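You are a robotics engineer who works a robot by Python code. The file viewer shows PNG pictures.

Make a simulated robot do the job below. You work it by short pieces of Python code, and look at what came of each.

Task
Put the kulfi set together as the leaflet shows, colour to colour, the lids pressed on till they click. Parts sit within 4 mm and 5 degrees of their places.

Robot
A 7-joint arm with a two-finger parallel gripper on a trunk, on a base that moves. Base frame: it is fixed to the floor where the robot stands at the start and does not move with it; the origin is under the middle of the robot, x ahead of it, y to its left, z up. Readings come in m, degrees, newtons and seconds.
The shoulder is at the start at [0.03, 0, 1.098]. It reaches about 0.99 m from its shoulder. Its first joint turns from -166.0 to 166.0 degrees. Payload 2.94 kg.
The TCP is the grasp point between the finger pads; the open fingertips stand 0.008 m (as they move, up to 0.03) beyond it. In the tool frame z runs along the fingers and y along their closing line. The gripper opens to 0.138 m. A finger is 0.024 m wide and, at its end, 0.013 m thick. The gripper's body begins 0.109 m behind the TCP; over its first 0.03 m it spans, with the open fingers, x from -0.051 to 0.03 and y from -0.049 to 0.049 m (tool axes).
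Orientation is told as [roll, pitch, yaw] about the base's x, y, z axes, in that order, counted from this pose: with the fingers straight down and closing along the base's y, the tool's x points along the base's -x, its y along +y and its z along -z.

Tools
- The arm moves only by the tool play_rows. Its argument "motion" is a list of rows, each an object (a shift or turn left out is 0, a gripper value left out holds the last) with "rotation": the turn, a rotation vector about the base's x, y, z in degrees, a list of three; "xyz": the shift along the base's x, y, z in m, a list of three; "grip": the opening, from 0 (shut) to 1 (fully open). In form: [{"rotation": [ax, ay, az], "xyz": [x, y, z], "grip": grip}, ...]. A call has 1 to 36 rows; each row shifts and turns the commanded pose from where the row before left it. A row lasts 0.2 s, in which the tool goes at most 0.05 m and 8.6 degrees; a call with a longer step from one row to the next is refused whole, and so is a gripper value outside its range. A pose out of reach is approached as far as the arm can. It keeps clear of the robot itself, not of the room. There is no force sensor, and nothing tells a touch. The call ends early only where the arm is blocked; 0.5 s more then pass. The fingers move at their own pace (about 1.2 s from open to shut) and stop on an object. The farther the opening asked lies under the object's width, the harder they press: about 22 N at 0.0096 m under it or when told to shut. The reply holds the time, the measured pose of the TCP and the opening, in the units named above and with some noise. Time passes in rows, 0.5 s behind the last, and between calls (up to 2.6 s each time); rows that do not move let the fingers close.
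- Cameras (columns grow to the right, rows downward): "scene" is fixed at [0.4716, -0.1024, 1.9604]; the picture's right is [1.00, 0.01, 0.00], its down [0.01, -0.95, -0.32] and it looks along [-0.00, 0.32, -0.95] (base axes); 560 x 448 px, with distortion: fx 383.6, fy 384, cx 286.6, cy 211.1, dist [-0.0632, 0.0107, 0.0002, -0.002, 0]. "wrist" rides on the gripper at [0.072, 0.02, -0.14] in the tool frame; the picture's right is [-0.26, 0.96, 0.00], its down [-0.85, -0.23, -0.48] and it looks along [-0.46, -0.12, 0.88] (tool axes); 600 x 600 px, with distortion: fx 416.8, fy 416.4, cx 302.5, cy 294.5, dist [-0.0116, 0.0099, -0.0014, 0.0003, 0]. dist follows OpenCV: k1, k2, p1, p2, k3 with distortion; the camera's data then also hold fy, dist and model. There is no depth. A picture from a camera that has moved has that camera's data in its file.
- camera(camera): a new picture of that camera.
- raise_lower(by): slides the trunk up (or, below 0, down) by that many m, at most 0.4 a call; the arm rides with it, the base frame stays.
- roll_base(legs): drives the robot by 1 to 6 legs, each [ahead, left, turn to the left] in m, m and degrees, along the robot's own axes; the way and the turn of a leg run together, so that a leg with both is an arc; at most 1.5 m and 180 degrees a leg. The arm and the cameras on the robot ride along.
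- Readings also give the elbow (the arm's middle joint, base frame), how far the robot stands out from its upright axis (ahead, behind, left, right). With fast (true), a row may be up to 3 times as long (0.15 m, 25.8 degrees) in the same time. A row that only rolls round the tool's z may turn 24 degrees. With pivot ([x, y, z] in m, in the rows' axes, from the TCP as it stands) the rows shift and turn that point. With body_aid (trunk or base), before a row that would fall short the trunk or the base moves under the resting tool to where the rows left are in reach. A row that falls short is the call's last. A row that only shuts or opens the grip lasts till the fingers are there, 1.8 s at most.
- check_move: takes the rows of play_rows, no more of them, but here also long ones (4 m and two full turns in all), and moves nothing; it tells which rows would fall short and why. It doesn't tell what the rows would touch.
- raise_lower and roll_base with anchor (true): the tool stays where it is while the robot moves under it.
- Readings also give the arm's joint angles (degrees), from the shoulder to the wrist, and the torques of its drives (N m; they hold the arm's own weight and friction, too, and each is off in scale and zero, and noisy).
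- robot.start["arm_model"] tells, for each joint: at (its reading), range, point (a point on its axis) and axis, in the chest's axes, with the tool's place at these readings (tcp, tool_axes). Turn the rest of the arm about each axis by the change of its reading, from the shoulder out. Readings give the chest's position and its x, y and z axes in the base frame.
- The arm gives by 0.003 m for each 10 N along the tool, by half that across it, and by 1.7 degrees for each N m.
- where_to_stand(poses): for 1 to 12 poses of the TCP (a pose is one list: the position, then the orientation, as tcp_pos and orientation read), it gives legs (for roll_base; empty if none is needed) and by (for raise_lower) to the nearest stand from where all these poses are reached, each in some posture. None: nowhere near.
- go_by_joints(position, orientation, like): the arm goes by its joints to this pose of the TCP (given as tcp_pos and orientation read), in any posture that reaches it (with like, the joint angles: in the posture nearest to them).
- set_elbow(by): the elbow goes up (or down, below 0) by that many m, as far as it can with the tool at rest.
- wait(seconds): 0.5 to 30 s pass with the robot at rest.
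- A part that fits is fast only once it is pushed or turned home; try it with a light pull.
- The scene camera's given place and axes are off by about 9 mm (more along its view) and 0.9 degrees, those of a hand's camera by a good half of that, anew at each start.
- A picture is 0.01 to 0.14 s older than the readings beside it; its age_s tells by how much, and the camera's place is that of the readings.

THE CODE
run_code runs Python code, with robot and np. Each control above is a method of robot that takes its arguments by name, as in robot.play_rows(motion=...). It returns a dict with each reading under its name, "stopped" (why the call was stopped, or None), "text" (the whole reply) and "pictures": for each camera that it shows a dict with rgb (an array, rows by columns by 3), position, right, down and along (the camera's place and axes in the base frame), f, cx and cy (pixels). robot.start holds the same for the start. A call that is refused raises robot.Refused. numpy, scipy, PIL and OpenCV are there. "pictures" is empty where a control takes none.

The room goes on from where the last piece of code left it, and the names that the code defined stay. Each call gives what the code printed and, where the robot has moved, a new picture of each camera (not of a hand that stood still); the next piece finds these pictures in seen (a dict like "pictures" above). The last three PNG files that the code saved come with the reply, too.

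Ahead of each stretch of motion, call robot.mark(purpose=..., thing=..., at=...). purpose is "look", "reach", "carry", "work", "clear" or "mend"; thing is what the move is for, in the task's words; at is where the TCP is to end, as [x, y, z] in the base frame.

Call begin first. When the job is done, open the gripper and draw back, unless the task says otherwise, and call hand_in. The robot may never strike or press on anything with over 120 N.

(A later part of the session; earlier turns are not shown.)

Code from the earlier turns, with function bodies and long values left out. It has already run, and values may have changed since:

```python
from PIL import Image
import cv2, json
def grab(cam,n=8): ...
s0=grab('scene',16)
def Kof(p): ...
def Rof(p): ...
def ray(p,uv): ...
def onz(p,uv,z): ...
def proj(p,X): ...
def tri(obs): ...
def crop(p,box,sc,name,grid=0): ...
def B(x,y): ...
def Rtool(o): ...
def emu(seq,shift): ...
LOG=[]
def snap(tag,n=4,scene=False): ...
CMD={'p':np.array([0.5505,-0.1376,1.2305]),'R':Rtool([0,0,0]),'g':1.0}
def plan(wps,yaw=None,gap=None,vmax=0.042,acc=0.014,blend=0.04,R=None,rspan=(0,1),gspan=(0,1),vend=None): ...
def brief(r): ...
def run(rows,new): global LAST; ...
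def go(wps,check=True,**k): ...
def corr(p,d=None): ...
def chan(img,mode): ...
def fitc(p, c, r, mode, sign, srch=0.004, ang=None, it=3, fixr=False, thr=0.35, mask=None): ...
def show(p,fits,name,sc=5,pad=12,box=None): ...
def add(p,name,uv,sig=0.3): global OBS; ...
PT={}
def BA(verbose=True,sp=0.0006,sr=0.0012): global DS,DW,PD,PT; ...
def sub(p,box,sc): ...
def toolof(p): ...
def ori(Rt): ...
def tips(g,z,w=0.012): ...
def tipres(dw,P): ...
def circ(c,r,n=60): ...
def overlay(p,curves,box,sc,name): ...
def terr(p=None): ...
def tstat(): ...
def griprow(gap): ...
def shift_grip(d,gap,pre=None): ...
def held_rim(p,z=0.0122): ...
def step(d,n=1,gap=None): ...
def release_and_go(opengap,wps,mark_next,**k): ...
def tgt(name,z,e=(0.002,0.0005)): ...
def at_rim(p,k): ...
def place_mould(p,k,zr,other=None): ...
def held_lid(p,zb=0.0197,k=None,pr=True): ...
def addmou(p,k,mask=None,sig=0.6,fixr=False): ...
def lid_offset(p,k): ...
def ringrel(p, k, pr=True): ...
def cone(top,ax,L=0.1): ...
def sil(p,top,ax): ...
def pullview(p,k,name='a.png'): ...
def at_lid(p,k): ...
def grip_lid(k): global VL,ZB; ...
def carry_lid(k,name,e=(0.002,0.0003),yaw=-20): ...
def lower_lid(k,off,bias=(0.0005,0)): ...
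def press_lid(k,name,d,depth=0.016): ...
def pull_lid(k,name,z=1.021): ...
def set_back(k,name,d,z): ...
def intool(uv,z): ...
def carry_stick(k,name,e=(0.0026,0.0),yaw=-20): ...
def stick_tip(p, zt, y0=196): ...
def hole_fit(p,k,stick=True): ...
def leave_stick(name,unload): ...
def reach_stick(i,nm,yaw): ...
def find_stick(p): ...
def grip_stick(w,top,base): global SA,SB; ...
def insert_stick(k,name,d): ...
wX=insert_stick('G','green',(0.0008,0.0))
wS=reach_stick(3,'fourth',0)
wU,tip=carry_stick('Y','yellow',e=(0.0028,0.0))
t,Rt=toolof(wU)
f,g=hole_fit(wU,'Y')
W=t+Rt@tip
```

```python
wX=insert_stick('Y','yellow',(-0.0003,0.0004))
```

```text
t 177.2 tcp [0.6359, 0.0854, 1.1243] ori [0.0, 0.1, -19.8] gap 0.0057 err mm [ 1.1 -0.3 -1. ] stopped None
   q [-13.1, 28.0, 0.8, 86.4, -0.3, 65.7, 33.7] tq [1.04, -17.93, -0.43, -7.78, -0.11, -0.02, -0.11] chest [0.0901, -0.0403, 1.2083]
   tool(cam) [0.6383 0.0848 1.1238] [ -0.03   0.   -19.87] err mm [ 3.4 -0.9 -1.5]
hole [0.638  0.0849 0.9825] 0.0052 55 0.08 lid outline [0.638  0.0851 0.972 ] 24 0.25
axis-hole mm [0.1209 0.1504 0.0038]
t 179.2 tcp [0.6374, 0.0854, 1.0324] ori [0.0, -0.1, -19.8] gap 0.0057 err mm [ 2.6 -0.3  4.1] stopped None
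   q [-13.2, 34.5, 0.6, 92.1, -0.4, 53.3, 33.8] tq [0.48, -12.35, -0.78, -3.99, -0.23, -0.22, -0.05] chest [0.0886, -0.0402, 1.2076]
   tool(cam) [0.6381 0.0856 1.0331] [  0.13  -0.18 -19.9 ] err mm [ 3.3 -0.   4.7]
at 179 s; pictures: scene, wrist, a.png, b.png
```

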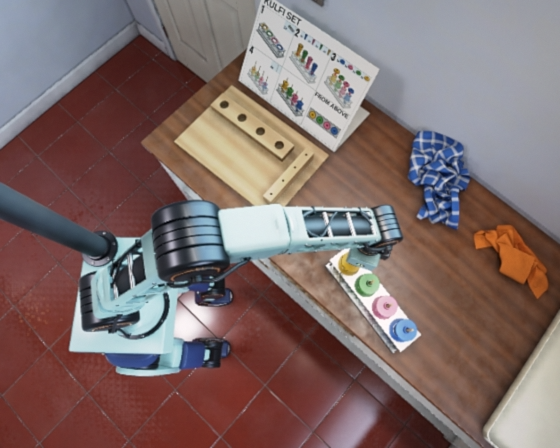

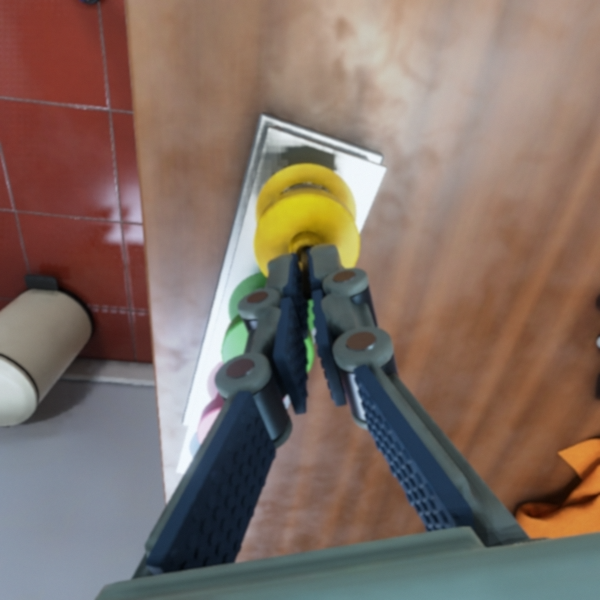

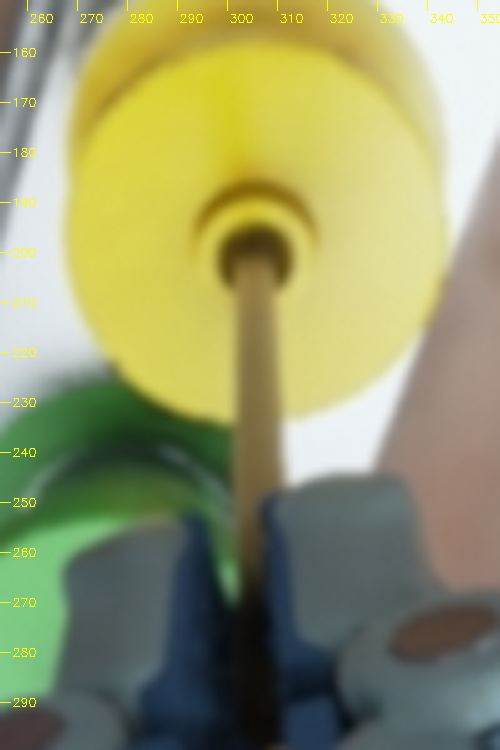

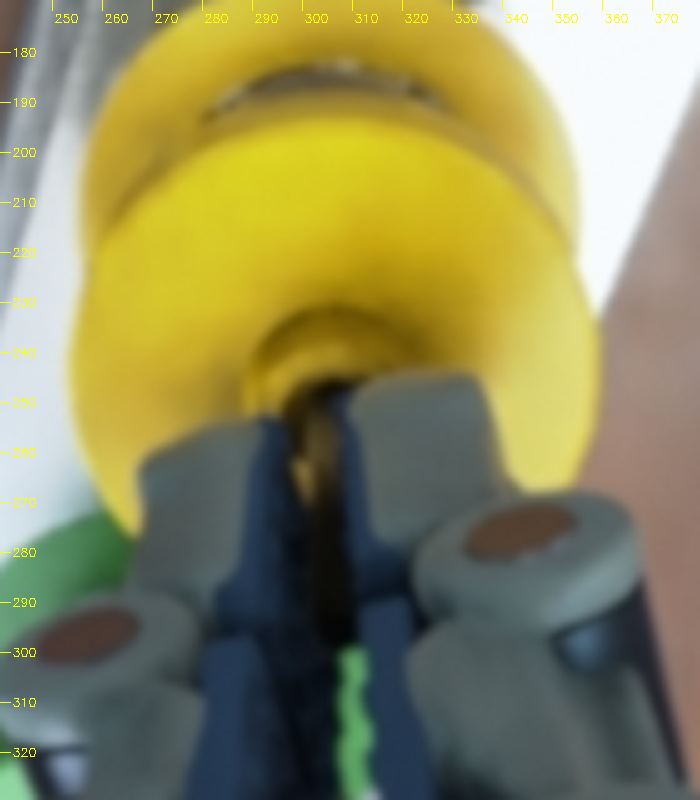

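```python
leave_stick('yellow',0.004)
p=CMD['p']; robot.mark(purpose='clear',thing='finished kulfi set',at=[0.51,-0.11,1.10])
go([(p[0],p[1],1.10),(0.51,-0.11,1.10)],yaw=50,gap=0.138,blend=0.035,rspan=(0.18,1),gspan=(0.18,0.9)); tstat()
wF=snap('final',12,True)
Image.fromarray(cv2.resize(wF['rgb'][280:520,110:510][::-1,::-1],None,fx=3.2,fy=3.2,interpolation=cv2.INTER_CUBIC)).save('a.png')
crop(wF['scene'],(315,235,435,365),8,'b.png')
dd=np.abs(wF['scene']['img']-s0['img']).mean(2); Image.fromarray(cv2.resize(np.clip(dd*5,0,255).astype(np.uint8),None,fx=2,fy=2)).save('c.png')
```

```text
t 179.9 tcp [0.6362, 0.0867, 1.0308] ori [0.0, -0.1, -19.9] gap 0.0282 err mm [ 1.4  1.  -1.5] stopped None
   q [-13.3, 34.3, 0.6, 92.6, -0.4, 53.0, 33.9] tq [1.01, -19.16, -0.11, -6.99, -0.04, -0.1, -0.07] chest [0.0889, -0.041, 1.208]
t 183.1 tcp [0.5099, -0.1108, 1.0988] ori [0.0, 0.2, 50.0] gap 0.1377 err mm [-0.1 -0.8 -1.2] stopped None
   q [15.8, 10.3, 6.2, 116.9, -1.6, 52.8, -58.8] tq [1.44, -11.37, -0.22, -7.21, -0.09, -0.08, -0.12] chest [0.089, -0.0409, 1.2081]
   tool(cam) [ 0.512  -0.1109  1.0989] [-0.02  0.04 50.02] err mm [ 2.  -0.9 -1.1]
at 183 s; pictures: scene, wrist, a.png, b.png, c.png
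```

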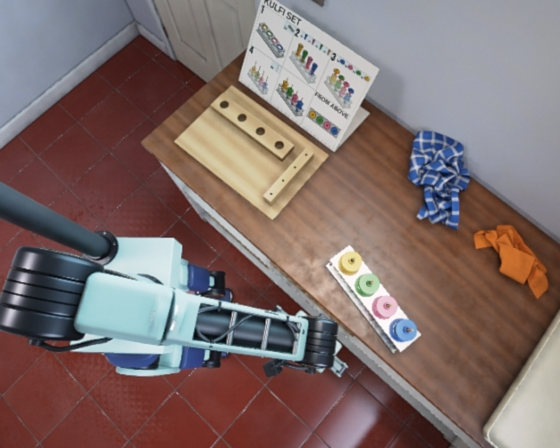

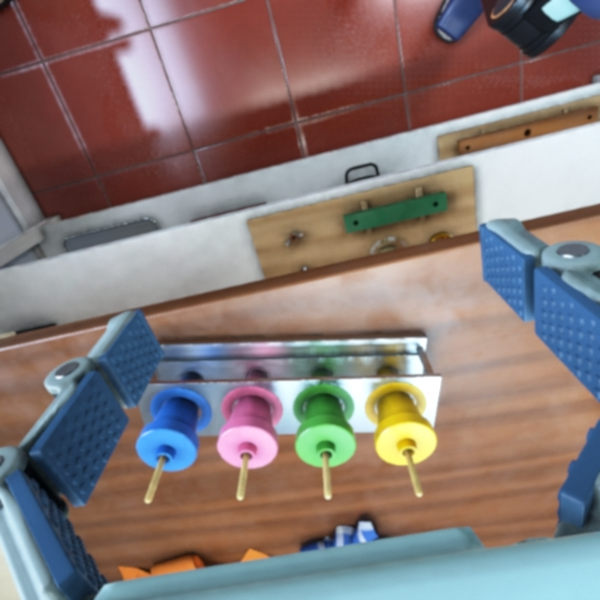

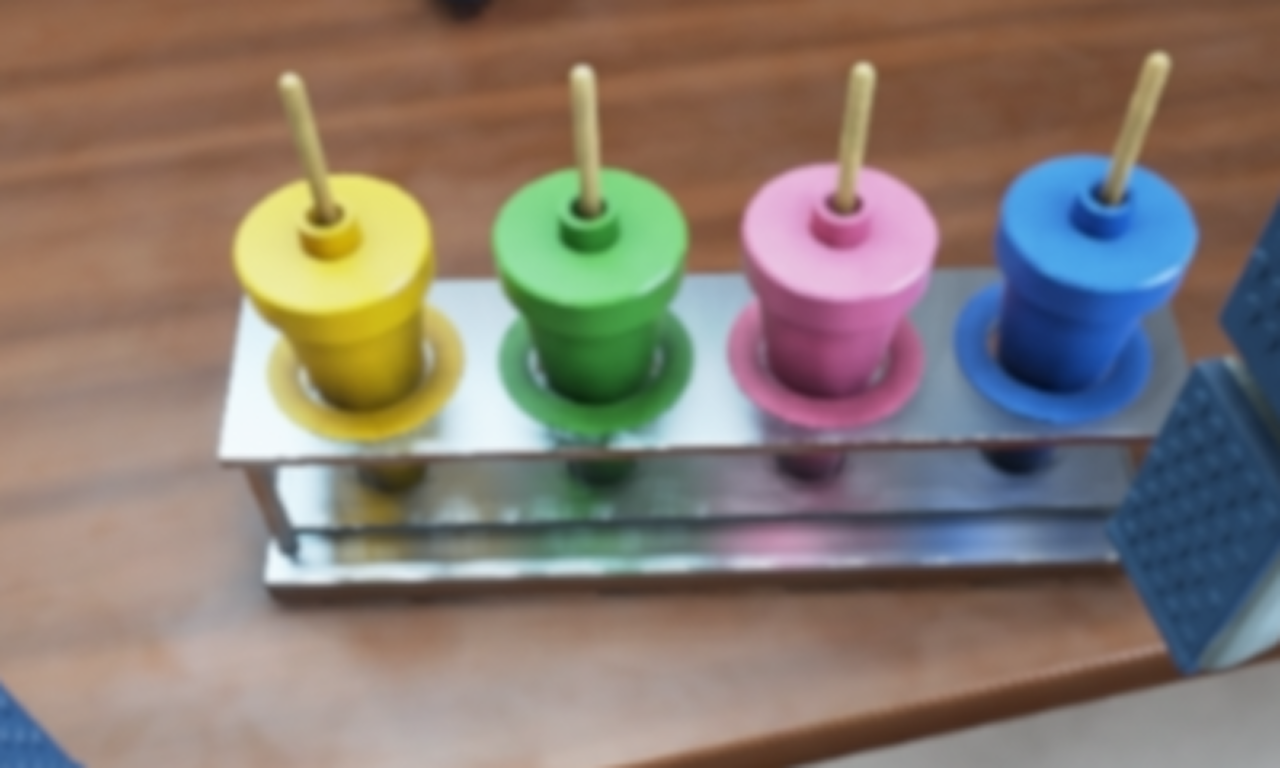

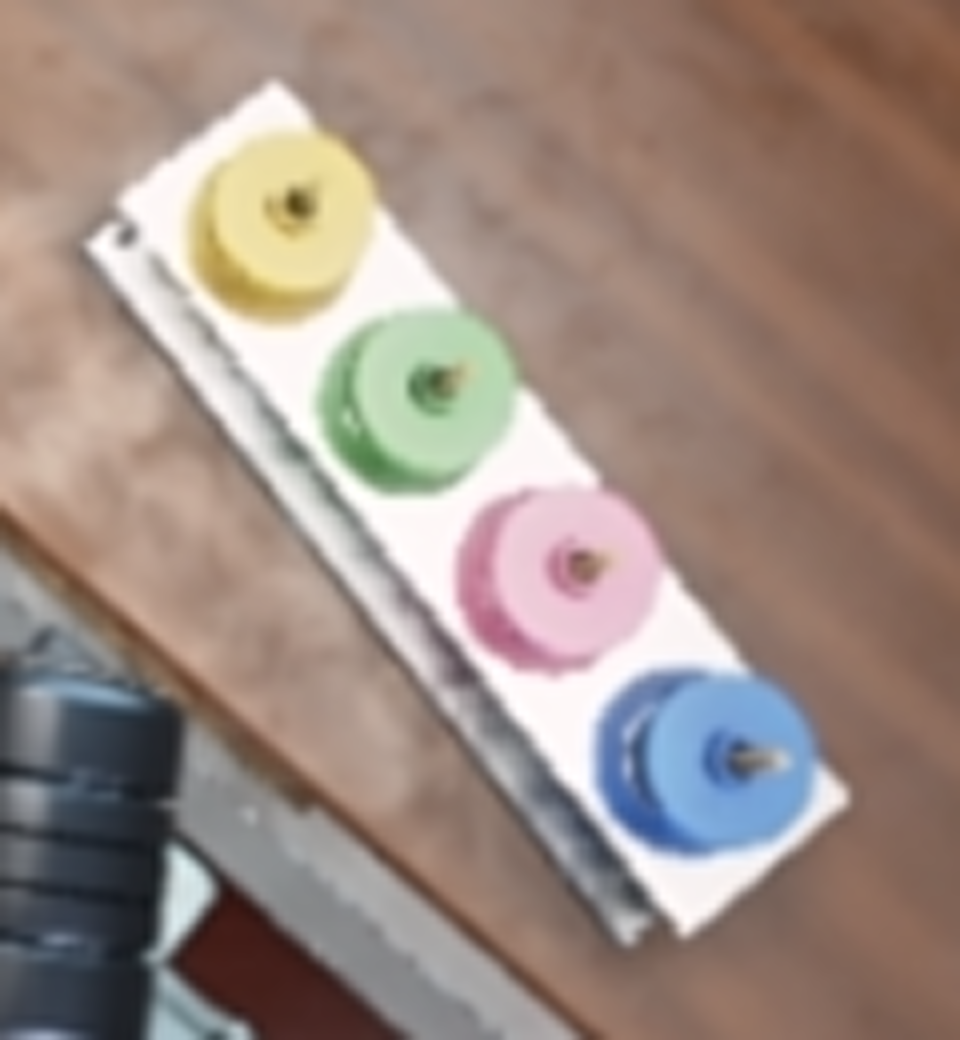

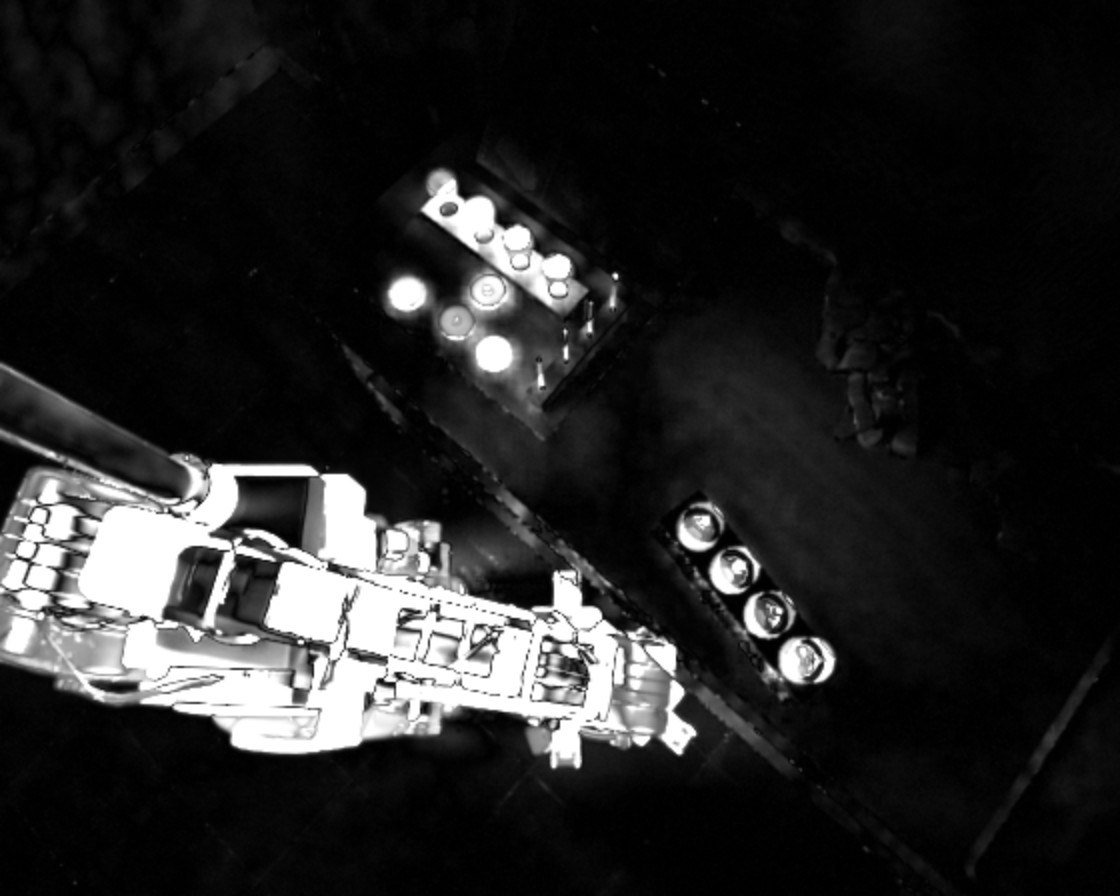

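```python
q=corr(wF); qs=corr(wF['scene']); cs=[]
topsW={'Y':(509-291/3.2+.3,519-82/3.2+.3),'G':(509-583/3.2+.3,519-74/3.2+.3),'P':(509-863/3.2+.3,519-72/3.2+.3),'B':(509-1158/3.2+.3,519-62/3.2+.3)}
for k in 'YGPB':
    r=PT['ring'+k]
    fr=fitc(q,r,0.0308,k,-1,0.003,mask=lambda e:e[:,1]<proj(q,r)[0,1]+4,fixr=True)
    fl=fitc(q,r*[1,1,0]+[0,0,0.972],0.0274,'lum',-1,0.003,mask=lambda e:e[:,1]>proj(q,r*[1,1,0]+[0,0,0.972])[0,1],fixr=True)
    fs=fitc(qs,r*[1,1,0]+[0,0,0.972],0.0274,k,-1,0.003,mask=lambda e:e[:,0]>proj(qs,r*[1,1,0]+[0,0,0.972])[0,0]-2,fixr=True)
    top=onz(q,topsW[k],1.022)[0]
    print(k,'ring moved',((fr['c']-r)[:2]*1000).round(1),'lid-ring wrist',((fl['c']-fr['c'])[:2]*1000).round(1),fl['n'],'scene',((fs['c']-r)[:2]*1000).round(1),'stick top-ring',((top-fr['c'])[:2]*1000).round(1))
    c=fr['c']*[1,1,0]
    cs+=[circ(c+[0,0,0.972],0.0275,36),circ(c+[0,0,0.9825],0.008,14),circ(c+[0,0,1.022],0.0025,8),circ(c+[0,0,0.962],0.0275,36)]
overlay(wF,cs,(125,350,450,515),4,'t.png'); Image.open('t.png').rotate(180).save('a.png')
```

```text
Y ring moved [0.9 0.9] lid-ring wrist [1.  1.9] 36 scene [-0.1  1.5] stick top-ring [1.4 1.3]
G ring moved [0.6 0.8] lid-ring wrist [1.9 1.4] 37 scene [-0.1  0.3] stick top-ring [2.6 0.9]
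P ring moved [0.1 0.6] lid-ring wrist [1.3 2.1] 36 scene [0.2 1.1] stick top-ring [0.8 1.5]
B ring moved [0.1 0.6] lid-ring wrist [4.2 0.7] 36 scene [ 1.  -0.2] stick top-ring [ 4.  -0.2]
at 183 s; pictures: t.png, a.png
```

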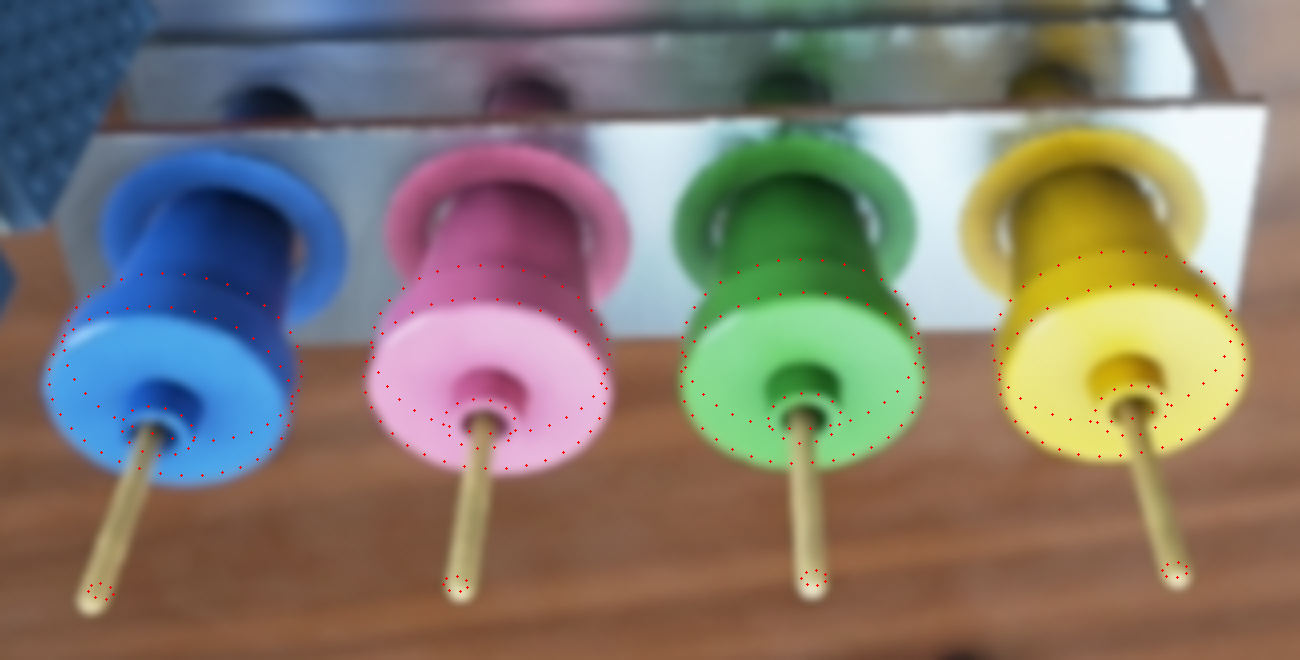

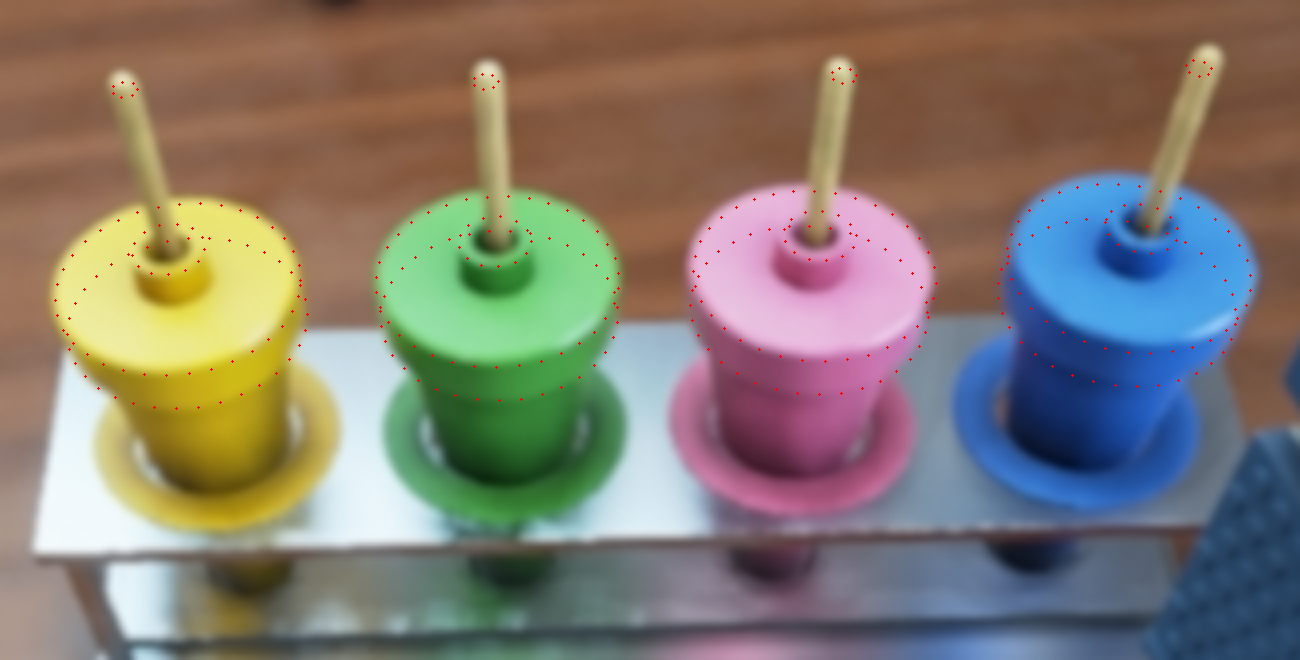

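```python
qs=corr(wF['scene']); qs0=corr(s0)
for k in 'YGPB':
    r=PT['ring'+k]; c=r*[1,1,0]+[0,0,0.973]
    fr=fitc(q,r,0.0308,k,-1,0.003,mask=lambda e:e[:,1]<proj(q,r)[0,1]+4,fixr=True)
    rs=fitc(qs0,r,0.0305,k,-1,0.003)
    Rg,_=tri([(q,fr['uv']),(qs0,rs['uv'])])
    # lid top: bright top face against its darker skirt (near side) and against the background (far side)
    fl=fitc(q,c,0.027,'lum',-1,0.0025,mask=lambda e:np.abs(e[:,0]-proj(q,c)[0,0])>-1)
    fs=fitc(qs,c,0.0274,k,-1,0.003,mask=lambda e:e[:,0]>proj(qs,c)[0,0]-2,fixr=True)
    X,res=tri([(q,fl['uv']),(qs,fs['uv'])])
    print(k,'lid-ring mm',((X-Rg)*1000).round(1),'r',round(fl['r'],4),fl['n'],res)
# near top-down views taken while the sticks went in
for tag,k in (('inHB','B'),('inHP','P'),('inHG','G'),('inHY','Y')):
    w=[p for p in LOG if p['tag']==tag][-1]; qq=corr(w)
    h=fitc(qq,PT['hole'+k],0.005,'lum',+1,0.002,mask=lambda e:~((np.abs(e[:,0]-305.5)<5.2)&(e[:,1]>199)))
    rr=fitc(qq,PT['ring'+k],0.0308,k,-1,0.003,mask=lambda e:e[:,1]<172,fixr=True)
    print(k,'hole-ring mm',((h['c']-rr['c'])[:2]*1000).round(1))
```

```text
Y lid-ring mm [ 0.1  1.1 47.6] r 0.0275 69 [0.0004, 0.0004]
G lid-ring mm [-0.8 -0.5 49.6] r 0.0275 65 [0.0002, 0.0002]
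P lid-ring mm [ 0.1  1.2 47.9] r 0.0276 69 [0.0003, 0.0003]
B lid-ring mm [-0.1 -0.3 50.1] r 0.0278 67 [0.0002, 0.0002]
B hole-ring mm [ 1.3 -1.2]
P hole-ring mm [-1.4  0.7]
G hole-ring mm [ 0.9 -0.1]
Y hole-ring mm [-0.5 -0.1]
at 183 s; pictures: none, as the robot has not moved
```

Request:
hand_in()

```text
Handed in.
```

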